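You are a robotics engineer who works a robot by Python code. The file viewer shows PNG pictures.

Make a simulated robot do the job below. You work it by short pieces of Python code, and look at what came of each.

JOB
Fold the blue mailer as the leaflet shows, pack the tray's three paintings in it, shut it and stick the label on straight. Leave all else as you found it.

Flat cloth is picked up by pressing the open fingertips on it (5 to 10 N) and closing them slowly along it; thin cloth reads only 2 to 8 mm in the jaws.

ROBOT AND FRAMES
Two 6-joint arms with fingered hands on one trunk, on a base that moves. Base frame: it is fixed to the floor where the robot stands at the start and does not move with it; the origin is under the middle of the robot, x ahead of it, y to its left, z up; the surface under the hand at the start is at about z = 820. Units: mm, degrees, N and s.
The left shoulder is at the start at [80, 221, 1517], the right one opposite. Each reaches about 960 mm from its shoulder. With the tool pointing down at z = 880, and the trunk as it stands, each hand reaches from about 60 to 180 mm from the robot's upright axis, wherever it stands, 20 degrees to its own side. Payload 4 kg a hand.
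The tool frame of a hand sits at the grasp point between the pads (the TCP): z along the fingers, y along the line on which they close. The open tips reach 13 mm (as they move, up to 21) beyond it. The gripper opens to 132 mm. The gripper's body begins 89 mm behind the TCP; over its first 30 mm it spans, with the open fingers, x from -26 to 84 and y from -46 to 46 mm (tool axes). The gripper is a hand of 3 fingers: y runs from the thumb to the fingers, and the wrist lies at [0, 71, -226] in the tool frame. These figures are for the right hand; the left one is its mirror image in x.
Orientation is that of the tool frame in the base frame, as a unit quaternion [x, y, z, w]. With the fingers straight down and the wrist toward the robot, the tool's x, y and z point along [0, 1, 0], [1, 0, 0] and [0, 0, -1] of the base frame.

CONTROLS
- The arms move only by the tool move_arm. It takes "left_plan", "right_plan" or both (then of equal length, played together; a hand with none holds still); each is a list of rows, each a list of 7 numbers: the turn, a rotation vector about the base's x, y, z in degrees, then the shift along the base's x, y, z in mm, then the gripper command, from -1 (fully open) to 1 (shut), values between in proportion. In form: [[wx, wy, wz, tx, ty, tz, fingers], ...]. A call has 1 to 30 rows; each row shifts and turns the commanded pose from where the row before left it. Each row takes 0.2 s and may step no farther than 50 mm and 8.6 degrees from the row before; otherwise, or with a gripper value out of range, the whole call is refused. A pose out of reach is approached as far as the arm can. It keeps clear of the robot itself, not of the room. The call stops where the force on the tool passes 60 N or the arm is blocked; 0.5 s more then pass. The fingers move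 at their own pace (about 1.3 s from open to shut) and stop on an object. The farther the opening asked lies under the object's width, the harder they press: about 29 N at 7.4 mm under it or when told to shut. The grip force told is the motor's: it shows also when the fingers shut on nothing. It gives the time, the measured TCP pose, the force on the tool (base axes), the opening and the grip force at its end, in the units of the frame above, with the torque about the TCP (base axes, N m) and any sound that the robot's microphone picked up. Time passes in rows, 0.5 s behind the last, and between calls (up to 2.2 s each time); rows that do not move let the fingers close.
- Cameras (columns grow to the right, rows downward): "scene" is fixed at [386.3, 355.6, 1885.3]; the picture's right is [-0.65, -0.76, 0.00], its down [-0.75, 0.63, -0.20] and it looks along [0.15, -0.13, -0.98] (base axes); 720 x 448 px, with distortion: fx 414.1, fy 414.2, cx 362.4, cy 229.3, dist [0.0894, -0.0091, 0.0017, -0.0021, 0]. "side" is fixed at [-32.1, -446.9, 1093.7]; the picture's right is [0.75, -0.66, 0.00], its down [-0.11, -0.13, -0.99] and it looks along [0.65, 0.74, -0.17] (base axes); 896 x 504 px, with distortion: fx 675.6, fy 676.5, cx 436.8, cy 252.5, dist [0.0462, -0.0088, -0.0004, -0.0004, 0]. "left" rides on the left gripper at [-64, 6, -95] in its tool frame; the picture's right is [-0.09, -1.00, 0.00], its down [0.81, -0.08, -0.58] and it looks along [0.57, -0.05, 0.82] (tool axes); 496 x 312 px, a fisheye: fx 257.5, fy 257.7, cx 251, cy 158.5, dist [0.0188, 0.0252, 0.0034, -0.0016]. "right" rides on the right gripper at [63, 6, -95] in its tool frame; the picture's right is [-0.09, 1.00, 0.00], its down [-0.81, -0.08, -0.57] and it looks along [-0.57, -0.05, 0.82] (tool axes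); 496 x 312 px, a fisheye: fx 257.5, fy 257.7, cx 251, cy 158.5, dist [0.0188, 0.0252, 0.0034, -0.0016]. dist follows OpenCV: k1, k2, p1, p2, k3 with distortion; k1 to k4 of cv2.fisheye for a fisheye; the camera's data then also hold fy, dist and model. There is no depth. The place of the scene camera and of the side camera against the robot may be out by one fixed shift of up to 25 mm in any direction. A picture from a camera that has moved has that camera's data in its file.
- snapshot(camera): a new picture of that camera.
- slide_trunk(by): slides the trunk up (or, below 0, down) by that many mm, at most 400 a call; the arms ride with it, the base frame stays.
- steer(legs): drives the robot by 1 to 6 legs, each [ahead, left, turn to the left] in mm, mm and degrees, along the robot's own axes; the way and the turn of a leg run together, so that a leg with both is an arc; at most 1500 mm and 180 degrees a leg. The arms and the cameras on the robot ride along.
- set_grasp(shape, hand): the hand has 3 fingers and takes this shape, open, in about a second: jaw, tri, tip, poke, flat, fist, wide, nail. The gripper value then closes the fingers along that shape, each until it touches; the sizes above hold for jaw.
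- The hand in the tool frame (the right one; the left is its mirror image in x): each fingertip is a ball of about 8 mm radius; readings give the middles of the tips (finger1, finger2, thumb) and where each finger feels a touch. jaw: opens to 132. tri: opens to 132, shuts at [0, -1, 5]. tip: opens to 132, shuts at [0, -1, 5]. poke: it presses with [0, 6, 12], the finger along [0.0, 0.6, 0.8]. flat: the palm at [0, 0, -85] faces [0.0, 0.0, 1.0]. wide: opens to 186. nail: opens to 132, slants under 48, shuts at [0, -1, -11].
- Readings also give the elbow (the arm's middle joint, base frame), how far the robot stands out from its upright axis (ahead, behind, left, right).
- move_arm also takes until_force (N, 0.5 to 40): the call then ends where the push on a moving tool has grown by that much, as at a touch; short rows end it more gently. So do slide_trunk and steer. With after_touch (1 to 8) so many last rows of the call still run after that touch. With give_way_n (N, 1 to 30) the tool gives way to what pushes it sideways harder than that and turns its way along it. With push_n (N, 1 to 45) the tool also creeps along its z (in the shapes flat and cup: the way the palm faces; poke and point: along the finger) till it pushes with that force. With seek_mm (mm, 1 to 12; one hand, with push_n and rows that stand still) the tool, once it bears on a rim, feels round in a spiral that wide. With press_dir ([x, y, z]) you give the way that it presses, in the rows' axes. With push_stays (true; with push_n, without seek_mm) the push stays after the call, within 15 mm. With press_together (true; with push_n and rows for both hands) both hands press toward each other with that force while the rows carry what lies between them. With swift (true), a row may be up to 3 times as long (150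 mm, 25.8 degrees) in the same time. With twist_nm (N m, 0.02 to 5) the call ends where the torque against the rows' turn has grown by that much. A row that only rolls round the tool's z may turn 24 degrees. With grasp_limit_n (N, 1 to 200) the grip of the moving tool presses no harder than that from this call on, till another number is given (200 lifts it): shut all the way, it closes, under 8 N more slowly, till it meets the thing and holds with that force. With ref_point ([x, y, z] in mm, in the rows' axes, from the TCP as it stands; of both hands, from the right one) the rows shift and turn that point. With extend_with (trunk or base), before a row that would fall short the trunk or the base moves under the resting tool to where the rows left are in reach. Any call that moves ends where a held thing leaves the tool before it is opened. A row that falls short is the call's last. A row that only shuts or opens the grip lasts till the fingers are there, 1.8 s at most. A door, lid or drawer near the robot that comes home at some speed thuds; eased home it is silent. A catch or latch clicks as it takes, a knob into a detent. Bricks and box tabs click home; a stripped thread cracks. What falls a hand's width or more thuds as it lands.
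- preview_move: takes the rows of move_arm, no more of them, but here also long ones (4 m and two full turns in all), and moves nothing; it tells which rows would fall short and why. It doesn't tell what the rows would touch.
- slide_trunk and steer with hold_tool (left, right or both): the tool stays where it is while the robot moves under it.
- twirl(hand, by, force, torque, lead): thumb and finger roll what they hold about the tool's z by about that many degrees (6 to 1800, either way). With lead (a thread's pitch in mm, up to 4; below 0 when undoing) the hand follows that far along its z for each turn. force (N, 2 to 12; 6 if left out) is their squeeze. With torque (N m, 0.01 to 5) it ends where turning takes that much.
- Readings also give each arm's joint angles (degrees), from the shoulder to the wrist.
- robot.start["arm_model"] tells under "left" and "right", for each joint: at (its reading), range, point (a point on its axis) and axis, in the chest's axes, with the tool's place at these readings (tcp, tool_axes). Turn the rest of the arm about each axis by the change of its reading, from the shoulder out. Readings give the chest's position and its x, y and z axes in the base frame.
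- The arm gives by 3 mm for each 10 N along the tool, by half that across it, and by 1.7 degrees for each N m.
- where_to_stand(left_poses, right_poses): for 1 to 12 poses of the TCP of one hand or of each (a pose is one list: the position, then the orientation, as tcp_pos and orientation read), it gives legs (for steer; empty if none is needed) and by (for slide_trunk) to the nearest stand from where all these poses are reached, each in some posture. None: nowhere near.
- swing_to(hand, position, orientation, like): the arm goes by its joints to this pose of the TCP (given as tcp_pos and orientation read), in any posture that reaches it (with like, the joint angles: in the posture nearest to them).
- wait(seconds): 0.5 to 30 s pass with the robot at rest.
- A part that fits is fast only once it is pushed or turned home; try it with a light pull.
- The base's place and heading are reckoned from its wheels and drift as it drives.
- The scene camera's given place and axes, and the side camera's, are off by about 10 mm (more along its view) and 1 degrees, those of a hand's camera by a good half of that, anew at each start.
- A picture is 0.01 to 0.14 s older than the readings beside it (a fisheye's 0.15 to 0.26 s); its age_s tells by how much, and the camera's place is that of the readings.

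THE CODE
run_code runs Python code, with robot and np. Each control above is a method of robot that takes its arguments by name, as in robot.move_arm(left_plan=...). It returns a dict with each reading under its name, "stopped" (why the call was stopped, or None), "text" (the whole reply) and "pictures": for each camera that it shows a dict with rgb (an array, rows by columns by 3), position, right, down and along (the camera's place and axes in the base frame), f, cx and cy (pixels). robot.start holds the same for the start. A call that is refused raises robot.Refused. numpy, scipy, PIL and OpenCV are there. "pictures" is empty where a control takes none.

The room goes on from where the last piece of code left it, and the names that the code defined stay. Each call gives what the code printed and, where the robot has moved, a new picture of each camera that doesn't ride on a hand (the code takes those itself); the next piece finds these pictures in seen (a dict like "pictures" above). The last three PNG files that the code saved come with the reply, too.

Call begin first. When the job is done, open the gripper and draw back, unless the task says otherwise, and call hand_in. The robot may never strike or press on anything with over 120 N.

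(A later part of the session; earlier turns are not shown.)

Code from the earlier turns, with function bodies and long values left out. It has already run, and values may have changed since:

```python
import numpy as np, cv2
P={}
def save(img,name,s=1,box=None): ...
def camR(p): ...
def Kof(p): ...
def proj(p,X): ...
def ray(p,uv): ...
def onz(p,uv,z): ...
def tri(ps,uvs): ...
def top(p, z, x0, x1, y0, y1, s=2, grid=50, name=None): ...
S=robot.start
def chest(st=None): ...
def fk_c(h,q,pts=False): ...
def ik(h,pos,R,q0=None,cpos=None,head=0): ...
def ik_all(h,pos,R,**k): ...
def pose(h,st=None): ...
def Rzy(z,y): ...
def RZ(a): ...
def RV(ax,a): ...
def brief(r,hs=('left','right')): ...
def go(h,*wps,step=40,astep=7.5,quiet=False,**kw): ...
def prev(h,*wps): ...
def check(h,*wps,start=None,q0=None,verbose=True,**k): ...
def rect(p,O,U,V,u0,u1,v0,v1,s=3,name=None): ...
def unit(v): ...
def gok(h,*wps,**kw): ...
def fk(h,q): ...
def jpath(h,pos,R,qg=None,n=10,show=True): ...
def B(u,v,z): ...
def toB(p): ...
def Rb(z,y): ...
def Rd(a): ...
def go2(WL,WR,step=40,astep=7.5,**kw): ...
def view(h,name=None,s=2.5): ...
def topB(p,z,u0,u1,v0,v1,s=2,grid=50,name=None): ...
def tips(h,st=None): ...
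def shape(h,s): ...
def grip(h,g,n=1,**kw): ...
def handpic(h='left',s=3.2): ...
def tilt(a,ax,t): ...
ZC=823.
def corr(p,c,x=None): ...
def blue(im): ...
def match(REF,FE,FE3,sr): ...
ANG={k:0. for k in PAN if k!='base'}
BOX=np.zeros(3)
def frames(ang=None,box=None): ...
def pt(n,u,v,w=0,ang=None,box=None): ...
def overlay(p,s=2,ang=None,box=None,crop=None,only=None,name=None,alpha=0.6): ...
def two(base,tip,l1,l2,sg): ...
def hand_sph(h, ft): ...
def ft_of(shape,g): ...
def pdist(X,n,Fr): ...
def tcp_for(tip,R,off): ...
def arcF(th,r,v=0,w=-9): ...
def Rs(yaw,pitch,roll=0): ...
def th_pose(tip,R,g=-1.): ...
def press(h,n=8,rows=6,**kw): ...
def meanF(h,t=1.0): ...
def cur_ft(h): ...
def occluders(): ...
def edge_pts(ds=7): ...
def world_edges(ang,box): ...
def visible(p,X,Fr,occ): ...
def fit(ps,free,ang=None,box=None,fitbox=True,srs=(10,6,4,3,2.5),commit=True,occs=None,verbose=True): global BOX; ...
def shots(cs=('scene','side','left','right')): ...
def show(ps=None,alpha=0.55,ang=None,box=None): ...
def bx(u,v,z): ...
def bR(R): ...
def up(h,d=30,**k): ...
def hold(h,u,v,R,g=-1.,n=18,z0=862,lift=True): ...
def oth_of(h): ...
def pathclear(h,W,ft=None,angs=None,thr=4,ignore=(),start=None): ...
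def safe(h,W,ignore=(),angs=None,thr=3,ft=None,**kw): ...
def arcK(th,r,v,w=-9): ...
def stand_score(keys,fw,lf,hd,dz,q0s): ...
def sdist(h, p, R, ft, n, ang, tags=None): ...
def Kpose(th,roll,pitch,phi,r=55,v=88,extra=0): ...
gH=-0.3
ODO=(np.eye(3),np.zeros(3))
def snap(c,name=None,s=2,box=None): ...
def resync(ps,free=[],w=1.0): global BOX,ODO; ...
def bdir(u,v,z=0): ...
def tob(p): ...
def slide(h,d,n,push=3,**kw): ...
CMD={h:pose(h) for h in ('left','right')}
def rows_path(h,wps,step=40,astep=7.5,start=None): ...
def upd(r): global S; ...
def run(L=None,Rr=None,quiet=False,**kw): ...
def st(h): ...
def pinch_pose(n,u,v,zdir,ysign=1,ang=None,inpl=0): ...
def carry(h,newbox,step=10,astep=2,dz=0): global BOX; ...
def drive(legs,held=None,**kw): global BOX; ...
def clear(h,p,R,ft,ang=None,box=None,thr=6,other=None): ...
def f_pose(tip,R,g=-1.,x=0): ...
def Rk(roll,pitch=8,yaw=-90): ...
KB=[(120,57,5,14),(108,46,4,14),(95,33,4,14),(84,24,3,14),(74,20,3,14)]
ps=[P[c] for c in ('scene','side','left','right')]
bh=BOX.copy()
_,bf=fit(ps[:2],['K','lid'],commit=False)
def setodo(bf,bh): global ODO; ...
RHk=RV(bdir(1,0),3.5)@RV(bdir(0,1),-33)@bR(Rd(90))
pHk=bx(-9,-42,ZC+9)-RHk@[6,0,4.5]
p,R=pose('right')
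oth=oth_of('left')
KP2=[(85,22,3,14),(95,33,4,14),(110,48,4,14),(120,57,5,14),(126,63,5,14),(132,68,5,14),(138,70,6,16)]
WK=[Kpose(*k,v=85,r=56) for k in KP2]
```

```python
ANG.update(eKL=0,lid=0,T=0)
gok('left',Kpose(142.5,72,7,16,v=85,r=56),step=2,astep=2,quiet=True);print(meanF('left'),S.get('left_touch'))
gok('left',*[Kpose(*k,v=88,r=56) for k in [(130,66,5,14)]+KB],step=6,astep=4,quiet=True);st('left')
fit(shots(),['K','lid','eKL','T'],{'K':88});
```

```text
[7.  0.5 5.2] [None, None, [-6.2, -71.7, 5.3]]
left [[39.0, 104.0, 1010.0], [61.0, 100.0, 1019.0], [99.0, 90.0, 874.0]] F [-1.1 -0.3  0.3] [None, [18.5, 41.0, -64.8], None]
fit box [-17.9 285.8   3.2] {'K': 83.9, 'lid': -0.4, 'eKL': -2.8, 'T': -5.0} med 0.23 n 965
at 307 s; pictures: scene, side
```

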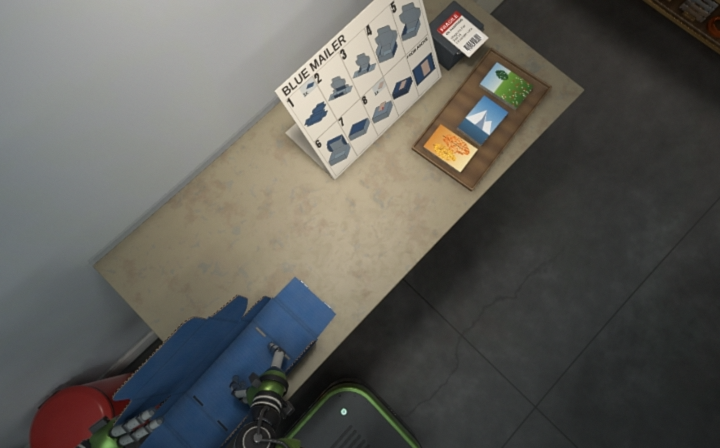

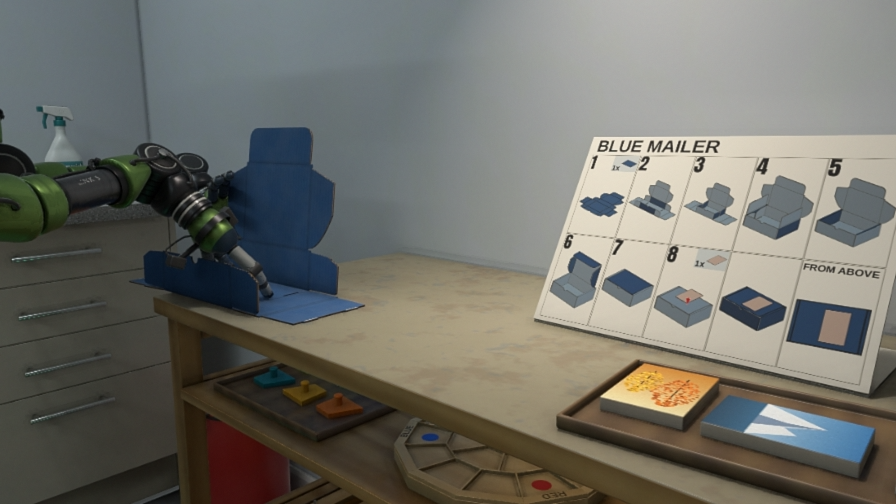

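```python
p,R=CMD['left'];go('left',(p+bdir(-12,20),R),(p+bdir(-12,130,20),R),step=10,quiet=True);st('left')
ps=shots();fit(ps,['K','lid','eKL','T','F'],{'K':90});fit(ps[2:3],['K','lid','eKL','F','eFL'],commit=False);show()
```

```text
left [[29.0, 233.0, 1027.0], [50.0, 228.0, 1036.0], [89.0, 218.0, 891.0]] F [ 1.   0.  -0.1] None
fit box [-17.1 288.1   3.2] {'K': 97.3, 'lid': -7.5, 'eKL': -3.9, 'T': -6.3, 'F': 90.5} med 0.26 n 932
fit box [-19.2 290.3   2.5] {'K': 93.5, 'lid': 2.7, 'eKL': -1.4, 'F': 90.5, 'eFL': 0.7} med 0.32 n 316
at 311 s; pictures: scene, side, a.png, l.png, r.png
```

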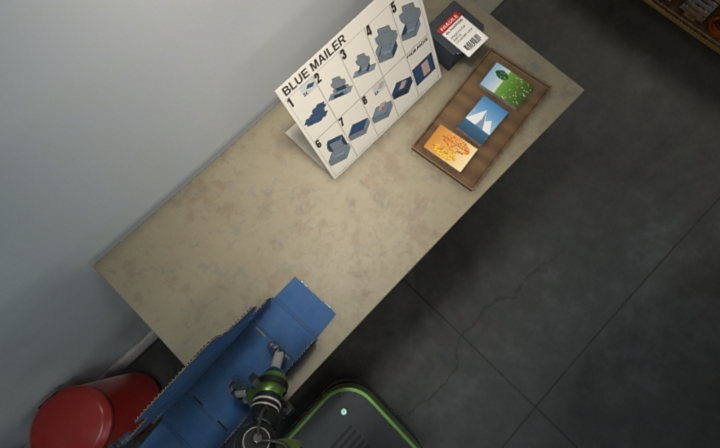

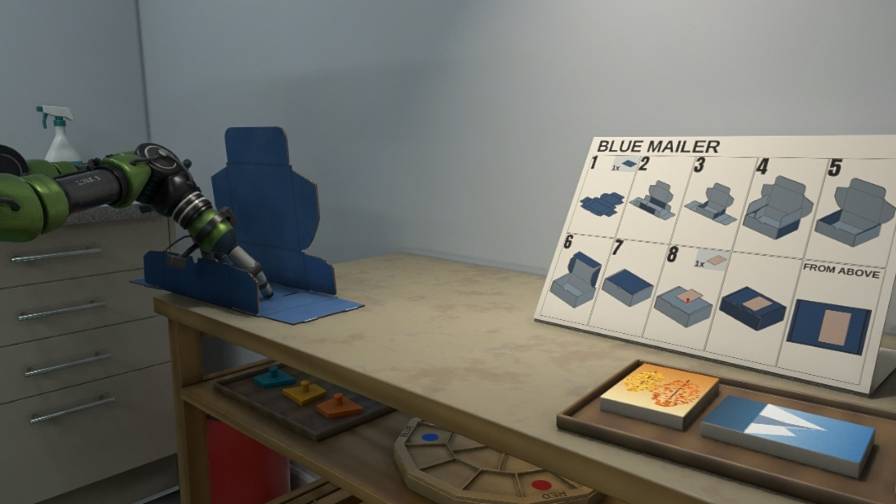

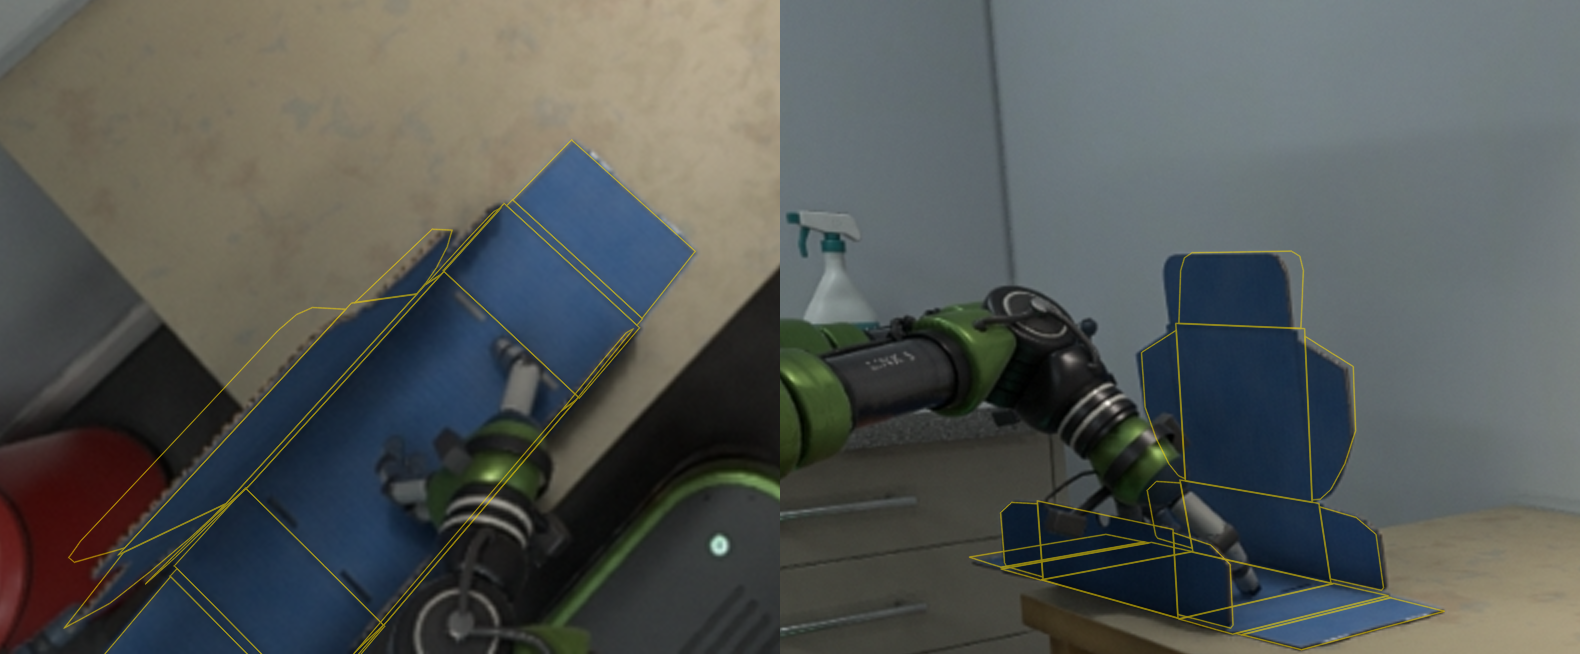

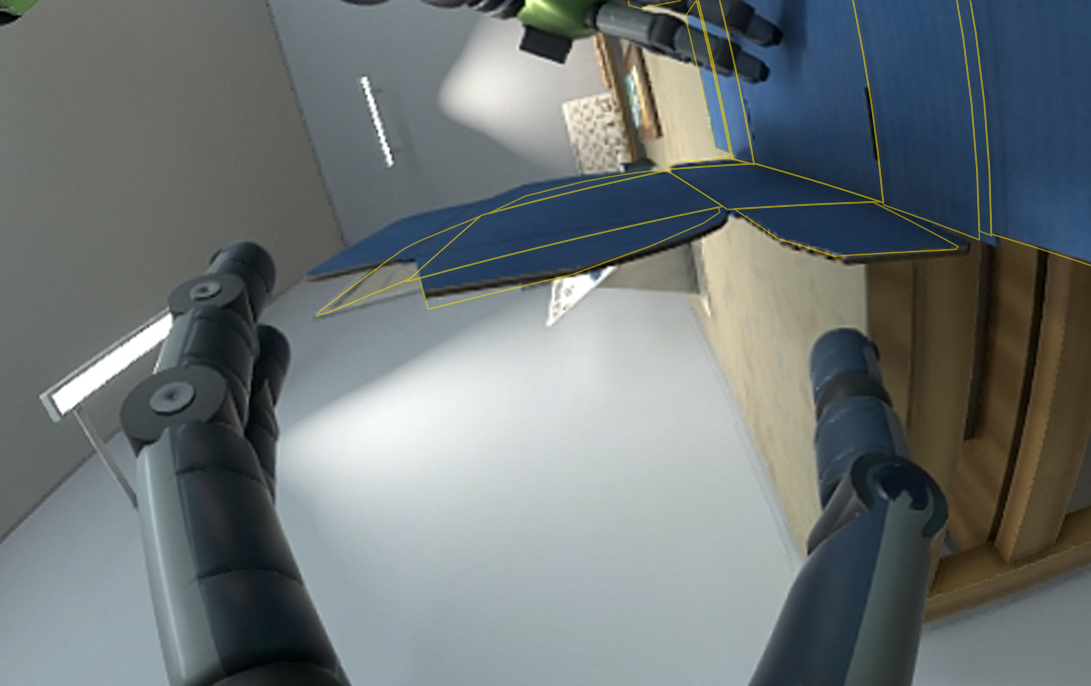

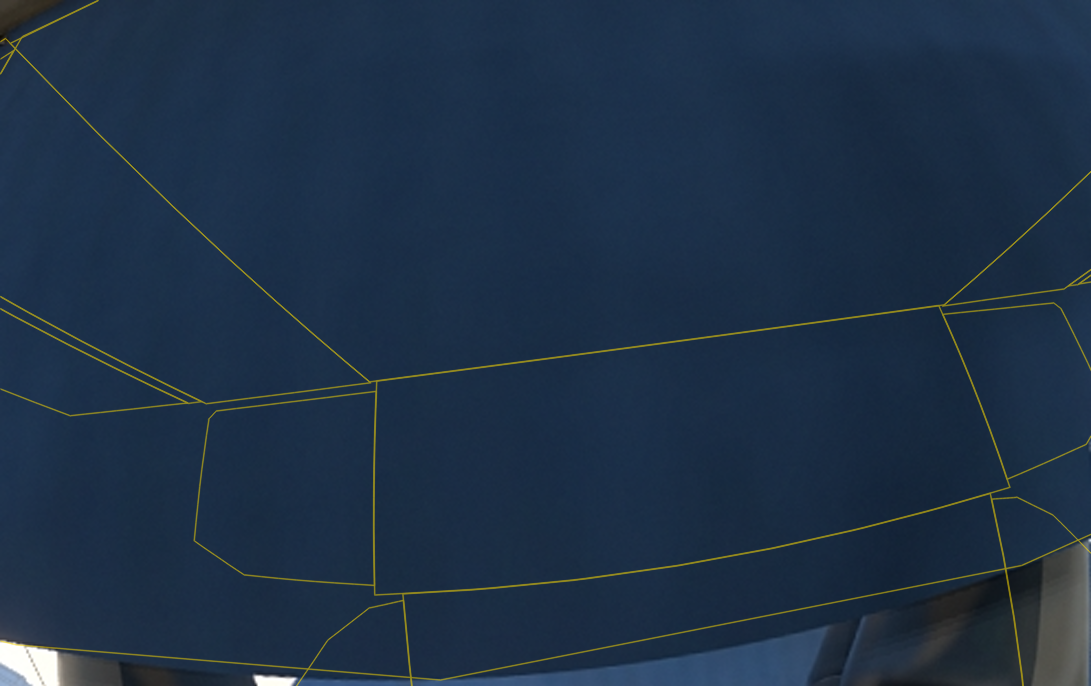

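```python
ANG.update(K=94,lid=0,T=0,eKL=0,eKR=0);BOX=np.array([-19,290,2.6])
fit(ps[2:3],['K','lid','eKL'],srs=(6,4,3,2.5));bh=BOX.copy();_,bf=fit(ps[:2],['K','lid'],commit=False);setodo(bf,bh)
ANG.update(lid=0,eKL=0)
def backK(th):
    Rr=Rk(50,8,-80)
    W=[th_pose(bx(40,215,885),Rr),th_pose(bx(42,92,882),Rr)]
    safe('left',W,step=15)
    W=[th_pose(arcK(t,58,92,9),Rr) for t in (96,88,th)]
    print(pathclear('left',W[-1:],angs=[{'K':th}],ignore=('K',),start=W[-1][:2]))
    gok('left',*W,step=4,quiet=True);print(meanF('left',.5),S.get('left_touch'))
    fit([snap('left'),snap('side')],['K','lid','eKL'],{'K':th},fitbox=False,commit=False)
    gok('left',th_pose(bx(42,92,882),Rr),th_pose(bx(40,215,885),Rr),step=10,quiet=True)
    ps=shots();fit(ps[:3],['K','lid'],{'K':90});fit(ps[2:3],['K','lid','eKL'],commit=False)
backK(81)
```

```text
fit box [-18.9 290.    2.7] {'K': 94.9, 'lid': -0.5, 'eKL': -1.9} med 0.19 n 318
fit box [-16.4 288.7   3. ] {'K': 95.1, 'lid': -0.9} med 0.25 n 733
CLASH {'eFL:cam': (-13.0, 1)}
Traceback (most recent call last):
  File "code63", line 15, in <module>
    backK(81)
    ~~~~~^^^^
  File "code63", line 8, in backK
    safe('left',W,step=15)
    ~~~~^^^^^^^^^^^^^^^^^^
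  File "code34", line 17, in safe
    if c: print('CLASH',c);raise RuntimeError('clearance, not run')
                           ^^^^^^^^^^^^^^^^^^^^^^^^^^^^^^^^^^^^^^^^
RuntimeError: clearance, not run
at 311 s; pictures: none, as the robot has not moved
```

```python
def backK(th):
    Rr=Rk(33,5,-88)
    W=[th_pose(bx(45,215,885),Rr),th_pose(bx(48,92,882),Rr)]
    W2=[th_pose(arcK(t,58,92,9),Rr) for t in (96,88,th)]
    print(clear('left',*W2[-1][:2],ft_of('jaw',-1),{'K':th},other=oth_of('left')))
    safe('left',W,step=15)
    gok('left',*W2,step=4,quiet=True);print(meanF('left',.5),S.get('left_touch'))
    fit([snap('left'),snap('side')],['K','lid','eKL'],{'K':th},fitbox=False,commit=False)
    gok('left',*W[::-1],step=10,quiet=True)
    ps=shots();fit(ps[:3],['K','lid'],{'K':90});fit(ps[2:3],['K','lid','eKL'],commit=False)
backK(81)
```

```text
{'K:t3': 0.0, 'eKL:t2': 5.0, 'eKL:t3': 4.0}
[-1.1 -0.1 -0.1] [None, None, [5.2, -83.5, 10.0]]
fit box [-18.9 290.    2.7] {'K': 78.7, 'lid': -0.6, 'eKL': 0.1} med 0.25 n 629
fit box [-18.6 290.9   2.6] {'K': 92.6, 'lid': 0.0} med 0.25 n 953
fit box [-15.7 292.8   2.4] {'K': 95.6, 'lid': -3.1, 'eKL': 1.0} med 0.24 n 270
at 322 s; pictures: scene, side
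```

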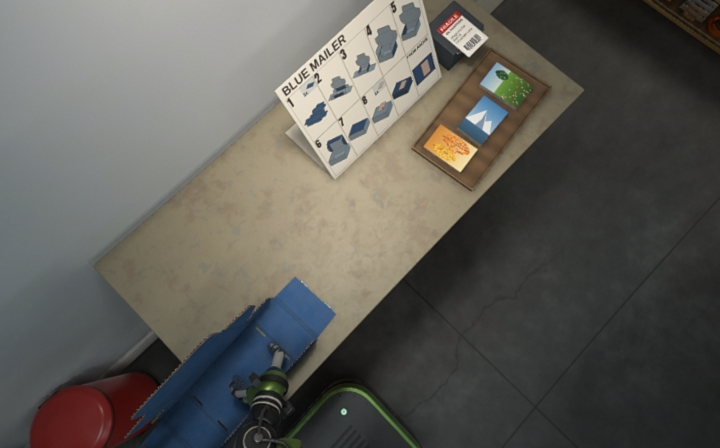

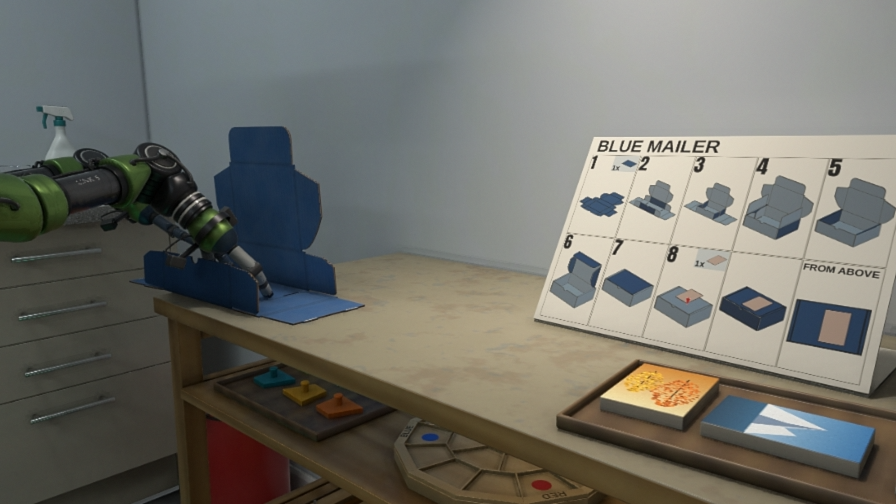

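```python
ANG.update(lid=0)
backK(76);show()
```

```text
{'K:t3': 0.0, 'eKL:t2': 6.0, 'eKL:t3': 4.0}
[-1.   0.   0.2] [None, None, [4.6, -84.4, 9.7]]
fit box [-18.6 290.9   2.6] {'K': 72.7, 'lid': -0.2, 'eKL': 4.3} med 0.25 n 633
fit box [-18.5 290.8   2.5] {'K': 88.3, 'lid': 0.1} med 0.26 n 959
fit box [-17.8 294.6   2.6] {'K': 90.3, 'lid': -2.1, 'eKL': -0.1} med 0.21 n 288
at 331 s; pictures: scene, side, a.png, l.png, r.png
```

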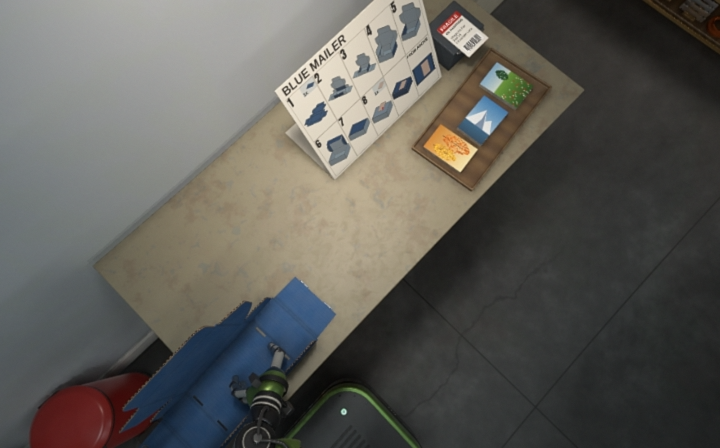

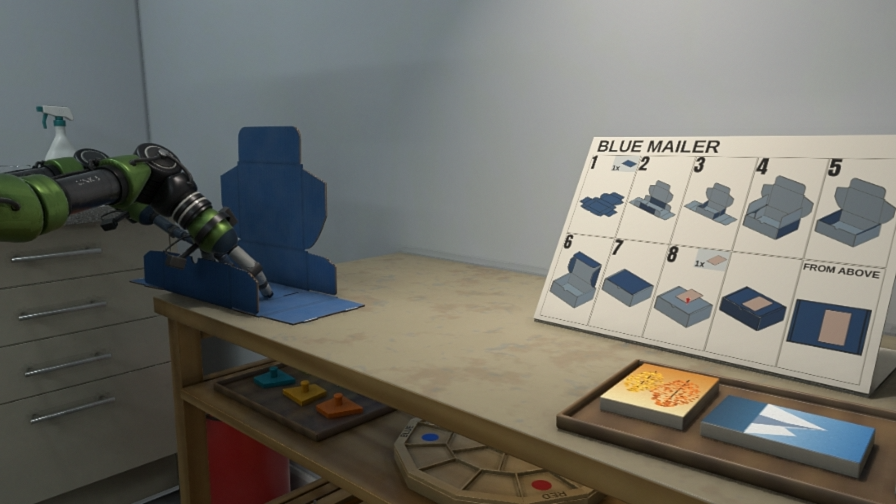

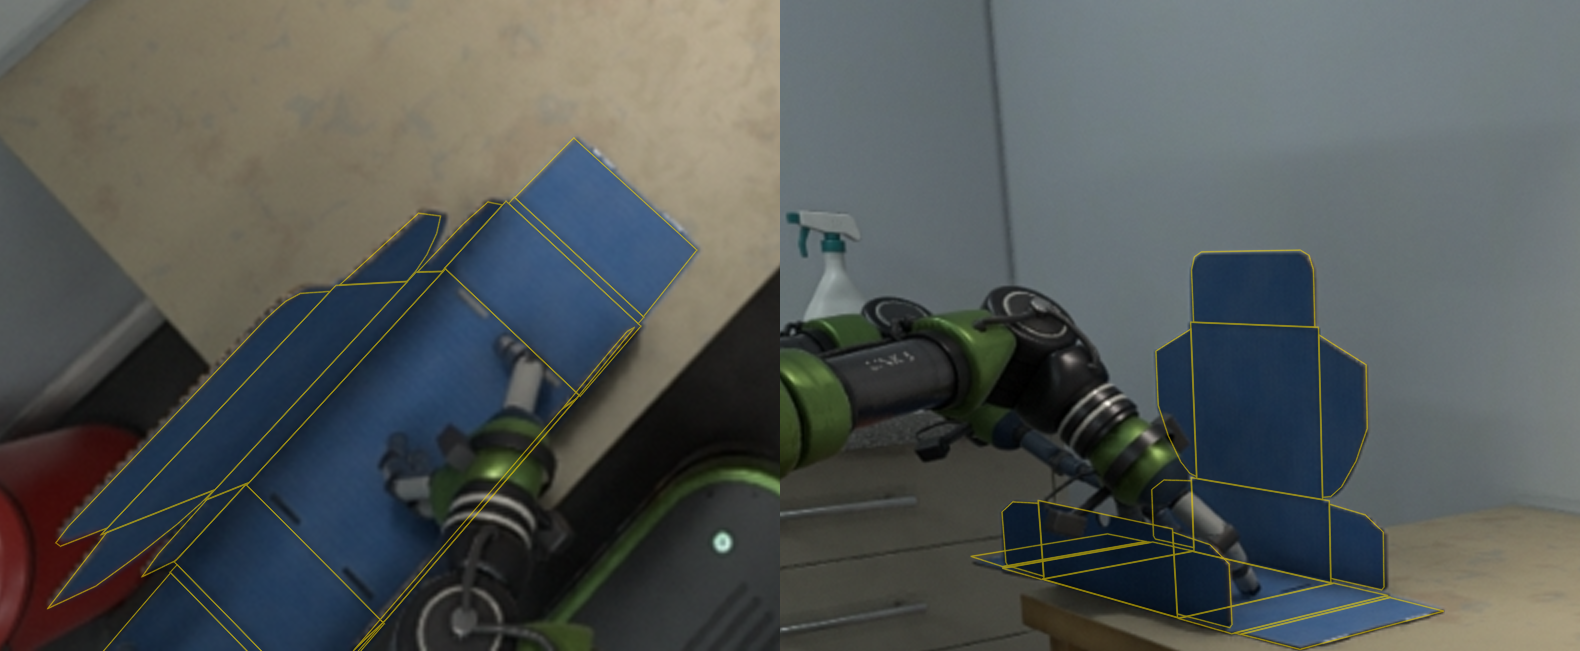

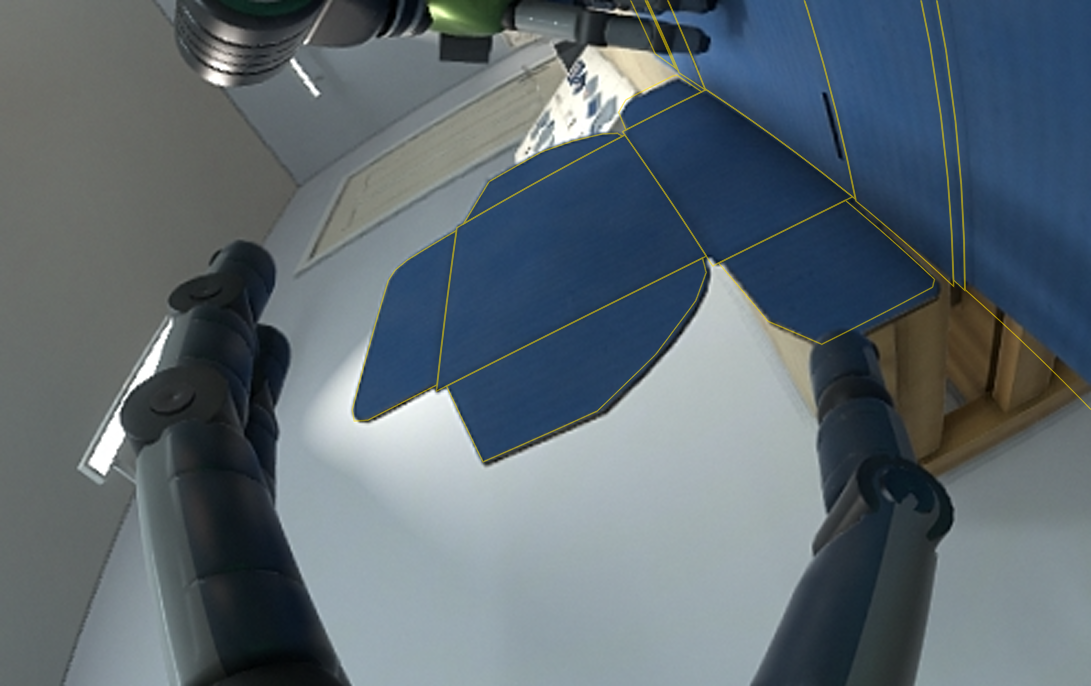

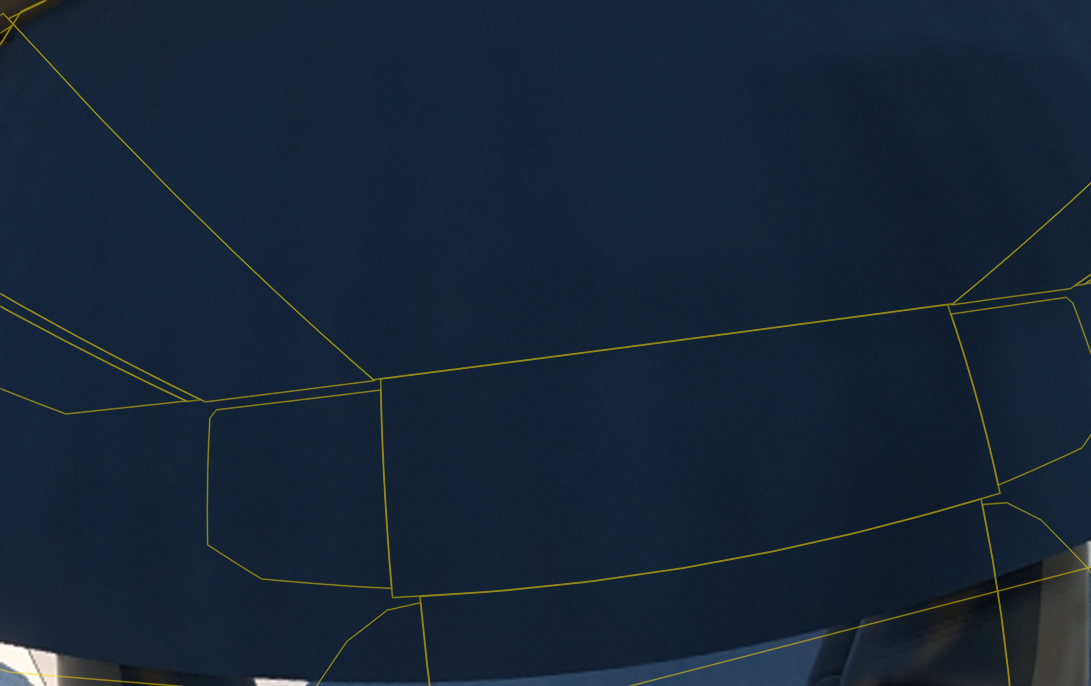

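```python
BOX[1]=292.
def arc(h,n,angs,uv,Rf,g=-1.,extra=0,more=None):
    W=[];A=[]
    for i,a in enumerate(angs):
        an={n:a};an.update(more or {});R=Rf(a) if callable(Rf) else Rf
        Rn,_=frames(an)[n];w=th_pose(pt(n,*uv,-9,an),R,g);gp=sdist(h,w[0],R,ft_of('jaw',g),n,an,('t3',))
        W.append((w[0]+Rn[:,2]*((gp or 0)+extra),R,g));A.append(an)
    return W,A
def report(h,W,A,thr=6,ignore=()):
    o=oth_of(h)
    for w,a in zip(W,A):
        c=clear(h,w[0],w[1],ft_of('jaw',w[2]),a,thr=thr,other=o)
        print({k:round(float(v)) for k,v in a.items()},{k:v for k,v in c.items() if k not in ignore})
EA=[-8,10,30,50,70,90,105,117,127]
RFe=bR(Rs(-68,12))
WeF,AeF=arc('left','eFL',EA,(-112,158),RFe)
report('left',WeF,AeF)
AP=[th_pose(bx(-20,260,900),Rk(10,8,-80)),th_pose(bx(-110,215,865),RFe)]
print(pathclear('left',AP+WeF[:1]));check('left',*AP,*WeF)
WeK,AeK=arc('left','eKL',EA,(112,158),lambda a:Rk(30-a*0.1,6,-95),more={'eFL':85})
report('left',WeK,AeK);check('left',*WeK);
```

```text
{'eFL': -8} {'eFL:t2': 5.0, 'eFL:t3': -0.0}
{'eFL': 10} {'eFL:t3': 0.0}
{'eFL': 30} {'eFL:t3': 0.0}
{'eFL': 50} {'eFL:t3': 0.0}
{'eFL': 70} {'eFL:t3': -0.0}
{'eFL': 90} {'eFL:t3': -0.0}
{'eFL': 105} {'eFL:t3': -0.0}
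{'eFL': 117} {'eFL:t3': -0.0}
{'eFL': 127} {'eFL:t3': -0.0}
{}
left maxerr 0.0 at 7/16 min [ -18.  -33.  113.   28. -103. -109.] max [ 26. -13. 130.  50. -76. -48.] end [-18. -18. 119.  28. -76. -48.] jump 10.0
{'eKL': -8, 'eFL': 85} {'eKL:t2': -1.0, 'eKL:t3': 0.0}
{'eKL': 10, 'eFL': 85} {'eKL:t2': 2.0, 'eKL:t3': 0.0}
{'eKL': 30, 'eFL': 85} {'eKL:t3': 0.0}
{'eKL': 50, 'eFL': 85} {'eKL:t3': 0.0}
{'eKL': 70, 'eFL': 85} {'eKL:t3': -0.0}
{'eKL': 90, 'eFL': 85} {'eKL:t3': 0.0}
{'eKL': 105, 'eFL': 85} {'eKL:t3': 0.0}
{'eKL': 117, 'eFL': 85} {'eKL:t3': 0.0}
{'eKL': 127, 'eFL': 85} {'eKL:t3': 0.0}
left maxerr 0.0 at 2/11 min [  -7.   -8.   97.   42.  -82. -115.] max [ 13.  -1. 106.  51. -78. -92.] end [ -7.  -5. 104.  42. -81. -92.] jump 4.0
at 331 s; pictures: none, as the robot has not moved
```

```python
WeF,AeF=arc('left','eFL',EA,(-103,158),RFe)
safe('left',AP+WeF[:1],step=20,ignore=('eFL',))
gok('left',*WeF[1:],step=6,quiet=True);st('left')
fit(shots()[:3],['eFL','F'],{'eFL':124},fitbox=False,commit=False)
gok('left',WeF[5],WeF[4],th_pose(bx(-10,175,885),RFe),step=10,quiet=True)
fit(shots()[:3],['eFL','F','K'],{'eFL':84});show()
```

```text
SHORT [('left hand out of reach, approached as far as the arm can', "row 7 (row 7: the arm would meet the robot's body; short by 15.0 mm and 3.0 degrees)")]
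left hand out of reach, approached as far as the arm can row 7 (row 7: the arm would meet the robot's body; short by 15.0 mm and 3.0 degrees)
SHORT [('left hand out of reach, approached as far as the arm can', "row 1 (row 1: the arm would meet the robot's body; short by 4.0 mm and 0.0 degrees)")]
left [[-80.0, 211.0, 1028.0], [-57.0, 218.0, 1031.0], [-62.0, 240.0, 882.0]] F [0.4 0.8 0.2] None
fit box [-18.5 292.    2.5] {'eFL': 126.0, 'F': 88.9} med 0.25 n 978
SHORT [('left hand out of reach, approached as far as the arm can', "row 1 (row 1: the arm would meet the robot's body; short by 9.0 mm and 1.0 degrees)")]
fit box [-20.  291.1   2.8] {'eFL': 101.0, 'F': 90.3, 'K': 87.9} med 0.26 n 951
at 334 s; pictures: scene, side, a.png, l.png, r.png
```

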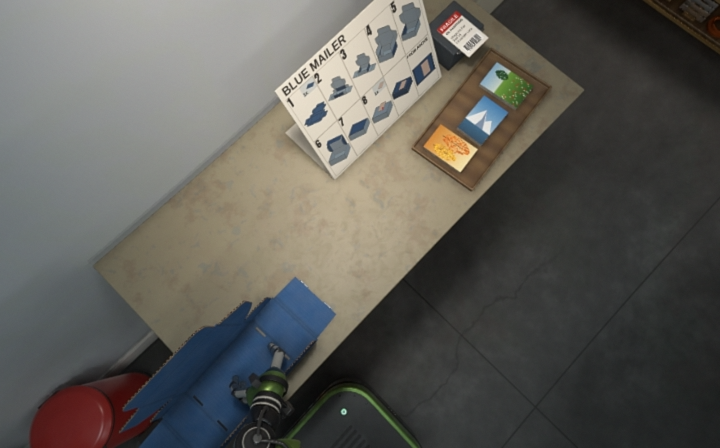

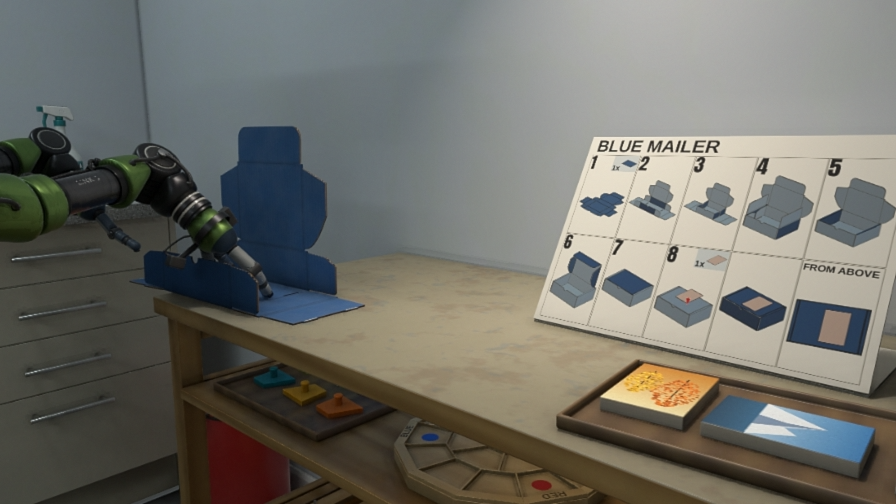

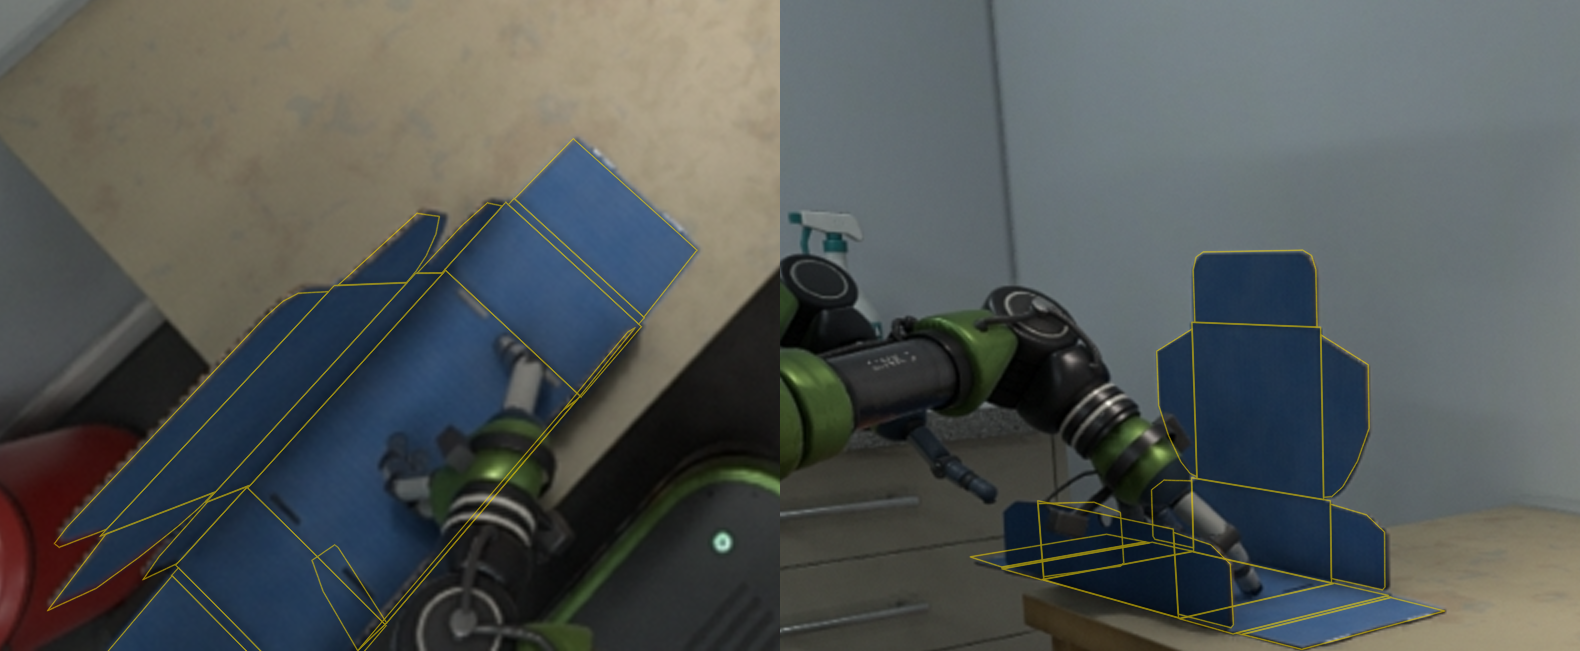

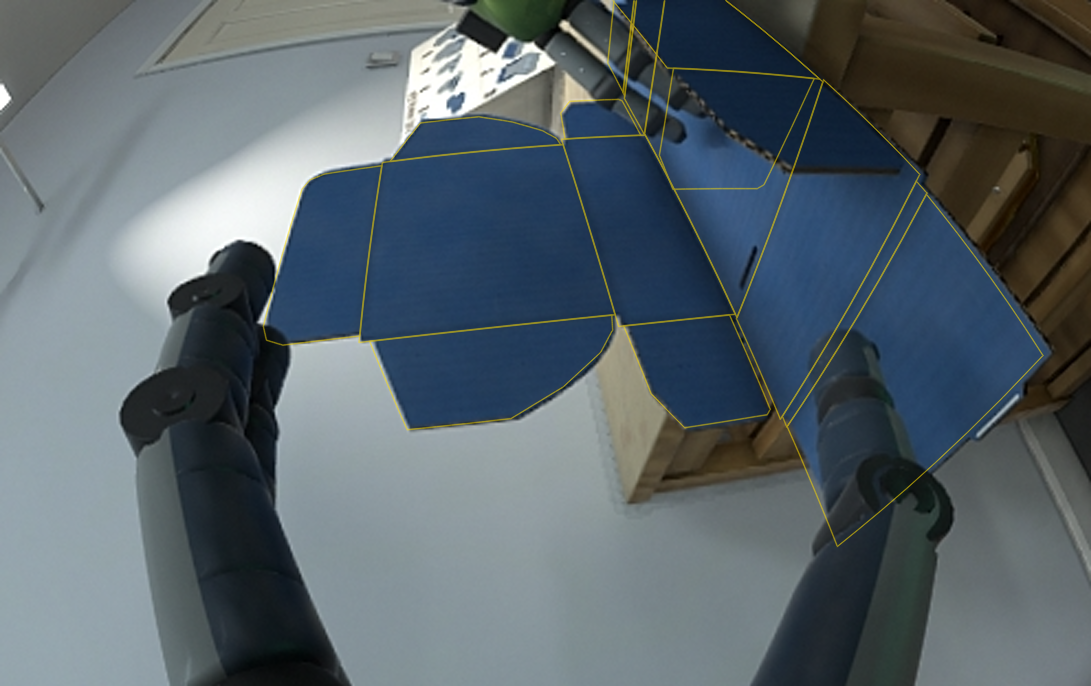

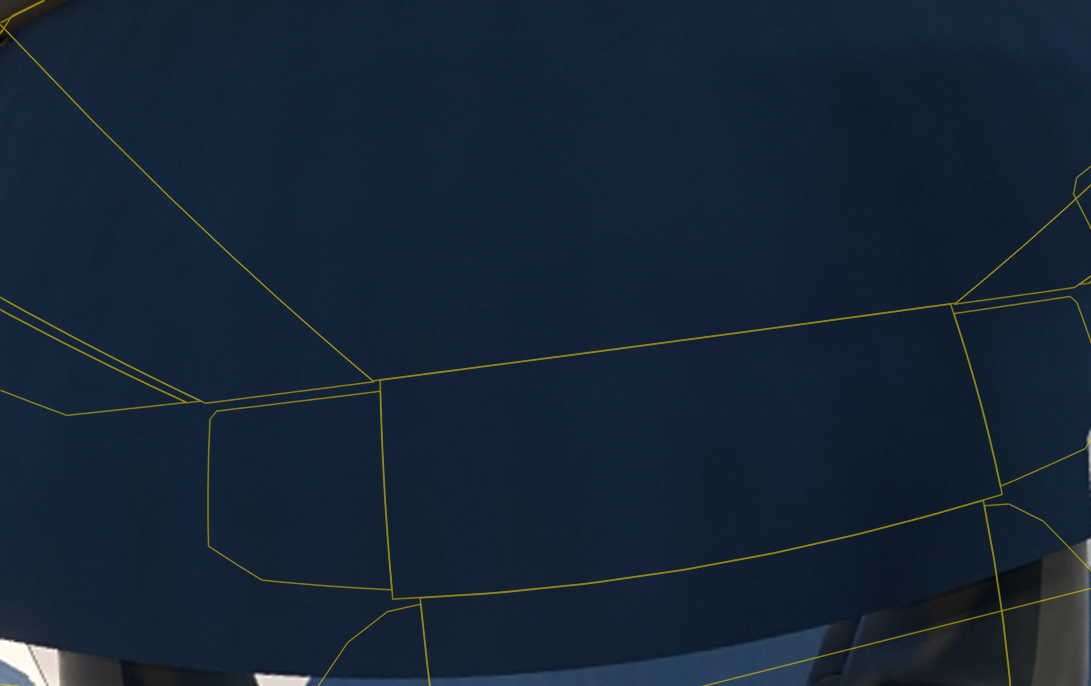

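```python
ANG.update(eFL=0,F=90);BOX=np.array([-18.5,292,2.6])
_run=run
def run(L=None,Rr=None,quiet=False,**kw):
    r=_run(L,Rr,quiet,**kw)
    if any('out of reach' in k for k in r): raise RuntimeError('fell short')
    if r['stopped'] and 'until_force' not in kw and 'twist_nm' not in kw: raise RuntimeError('stopped: '+r['stopped'])
    return r
def pv(h,*wps):
    rows=rows_path(h,wps,400,60)
    if len(rows)>30: return None
    t=robot.preview_move(**{h+'_plan':rows})['text']
    return t if 'fall short' in t else None
def gok(h,*wps,**kw):
    t=pv(h,*wps)
    if t: print(t);check(h,*wps);raise RuntimeError('path out of reach, not run')
    return go(h,*wps,**kw)
RFe=Rk(-20,10,-85)
WeF,AeF=arc('left','eFL',EA,(-103,158),RFe)
report('left',WeF,AeF)
AP=[th_pose(bx(-50,240,890),RFe),th_pose(bx(-100,215,865),RFe)]
print(pathclear('left',AP+WeF[:1]),pv('left',*AP,*WeF));check('left',*AP,*WeF);
print(robot.preview_move(left_plan=[[0,0,0,5,0,0,-1]])['text'])
```

```text
{'eFL': -8} {'eFL:t2': -1.0, 'eFL:t3': -0.0}
{'eFL': 10} {'eFL:t2': 2.0, 'eFL:t3': 0.0}
{'eFL': 30} {'eFL:t3': 0.0}
{'eFL': 50} {'eFL:t3': -0.0}
{'eFL': 70} {'eFL:t3': -0.0}
{'eFL': 90} {'eFL:t3': 0.0}
{'eFL': 105} {'eFL:t3': 0.0}
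{'eFL': 117} {'eFL:t3': -0.0}
{'eFL': 127} {'eFL:t3': -0.0}
{} left hand would fall short: row 1, 2 (row 1: joint 5 at its end (1 is at the shoulder); short by 14.0 mm and 9.0 degrees; another posture of the arm reaches the last pose; with extend_with the robot looks for a place from which the rows are in reach)
left fingertips at the last pose, as now bent (base frame): [[459.0, 718.0, 990.0], [481.0, 723.0, 982.0], [415.0, 741.0, 850.0]]
left maxerr 27.5 at 2/15 min [  -9.  -16.  100.   42. -115.  -83.] max [  21.   -1.  121.   44. -101.  -58.] end [  -9.   -2.  101.   43. -101.  -58.] jump 7.0
every row is in reach
left fingertips at the last pose, as now bent (base frame): [[353.0, 863.0, 1029.0], [375.0, 872.0, 1031.0], [368.0, 894.0, 883.0]]
at 334 s; pictures: scene, side
```

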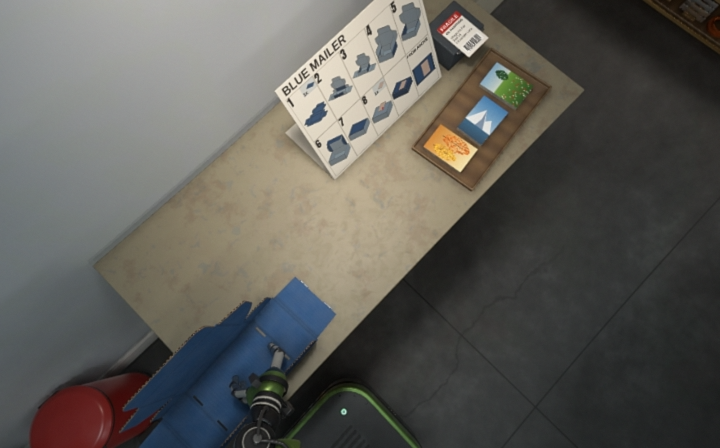

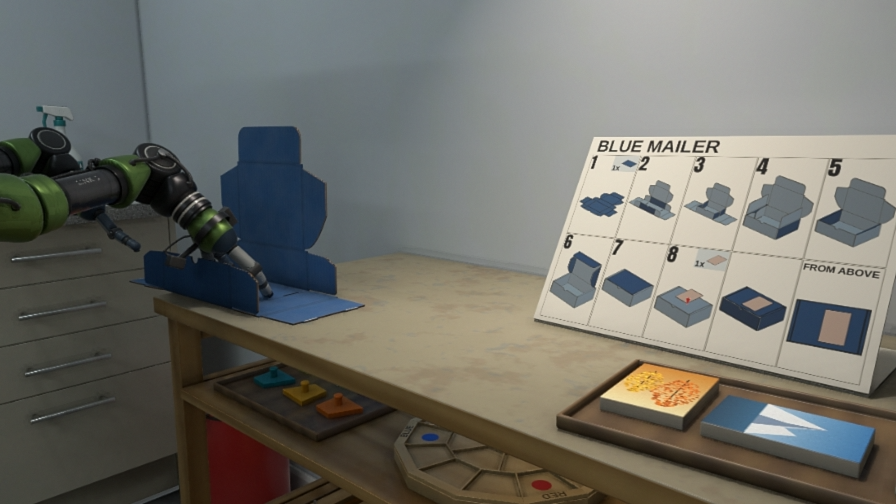

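```python
def wallpinch(h,v,pitch,hgt=48,n='F'):
    s_=1 if h=='left' else -1
    R=bR(Rb([0,-s_*np.cos(np.radians(pitch)),-np.sin(np.radians(pitch))],[-1,0,0]))
    return pt('F',-76-hgt,v)-R@[0,-0.5,4.5],R
for pitch in (45,60,75):
    p,R=wallpinch('left',75,pitch)
    print(pitch,clear('left',p,R,ft_of('jaw',0.5),thr=10,other=oth_of('left')),[np.round(q) for q in ik_all('left',p,R)])
print(S['left_joint angles'])
```

```text
45 {'eFL:cam': 9.0} [array([ -27.,  -23.,    0.,  121.,   13.,  -41., -138.])]
60 {} [array([ -37.,  -18.,    0.,  123.,   -7.,  -57., -128.])]
75 {} [array([ -45.,  -12.,    0.,  122.,  -21.,  -73., -127.]), array([-45., -12.,   0., 122., 159.,  73.,  53.])]
[22.3, -23.3, 0.0, 124.4, 42.4, -97.2, -89.5]
at 334 s; pictures: none, as the robot has not moved
```

```python
p,R=wallpinch('left',72,60)
WL=jpath('left',p-R[:,2]*70+[0,0,10],R,n=8)
WL=[(w[0]+[0,0,25*np.sin(np.pi*(i+1)/8)],w[1],0.5) for i,w in enumerate(WL)]
safe('left',WL);upd(robot.wait(seconds=1))
safe('left',[(p,R,0.5)],step=15)
grip('left',1.,1);upd(robot.wait(seconds=.5));st('left');print(S['left_grip_width'],S['left_grasp_force'])
pr,Rr=pose('right');go('right',(pr+[0,0,12],Rr),step=4,quiet=True)
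safe('right',[(pr+bdir(0,-15,70),Rr),(pr+bdir(-20,-110,150),Rr)],ignore=('base','table'),step=20)
carry('left',[-18.5,270,0])
drive([[0,-250,0]],'left');st('left')
ps=shots();resync(ps,['F','K']);show()
```

```text
left [ -31.  -18.    0.  135.   -2.  -69. -136.] [[358, 862, 945], [356, 846, 937], [355, 831, 931], [355, 817, 927], [356, 804, 926], [358, 791, 928], [361, 777, 934], [364, 762, 945]]
left [[-85.0, 81.0, 863.0], [-84.0, 61.0, 875.0], [-70.0, 72.0, 870.0]] F [-1.  -0.2 -0.3] [[-11.5, -0.3, 4.9], [12.3, -0.7, 5.2], [-0.2, -2.7, 3.2]]
0.9 15.3
left [[-84.0, 82.0, 861.0], [-83.0, 61.0, 873.0], [-70.0, 72.0, 868.0]] F [0.3 2.  2.1] [[-12.3, -0.3, 4.8], [11.1, 0.0, 4.1], [0.4, -2.6, 2.9]]
[25.7, 498.3, 4.5] None
box est [-18.8  21.7   0. ]
left [[-84.0, 82.0, 864.0], [-83.0, 61.0, 875.0], [-70.0, 72.0, 870.0]] F [0.1 1.1 2. ] [[-11.9, -0.3, 4.7], [10.7, -0.2, 4.1], [-0.3, -3.4, 3.6]]
fit box [-13.9  22.7   2.7] {'F': 88.4, 'K': 90.2} med 0.25 n 687
fit box [-9.5 21.8  3.4] {'F': 86.3, 'K': 92.0} med 0.26 n 364
at 351 s; pictures: scene, side, a.png, l.png, r.png
```

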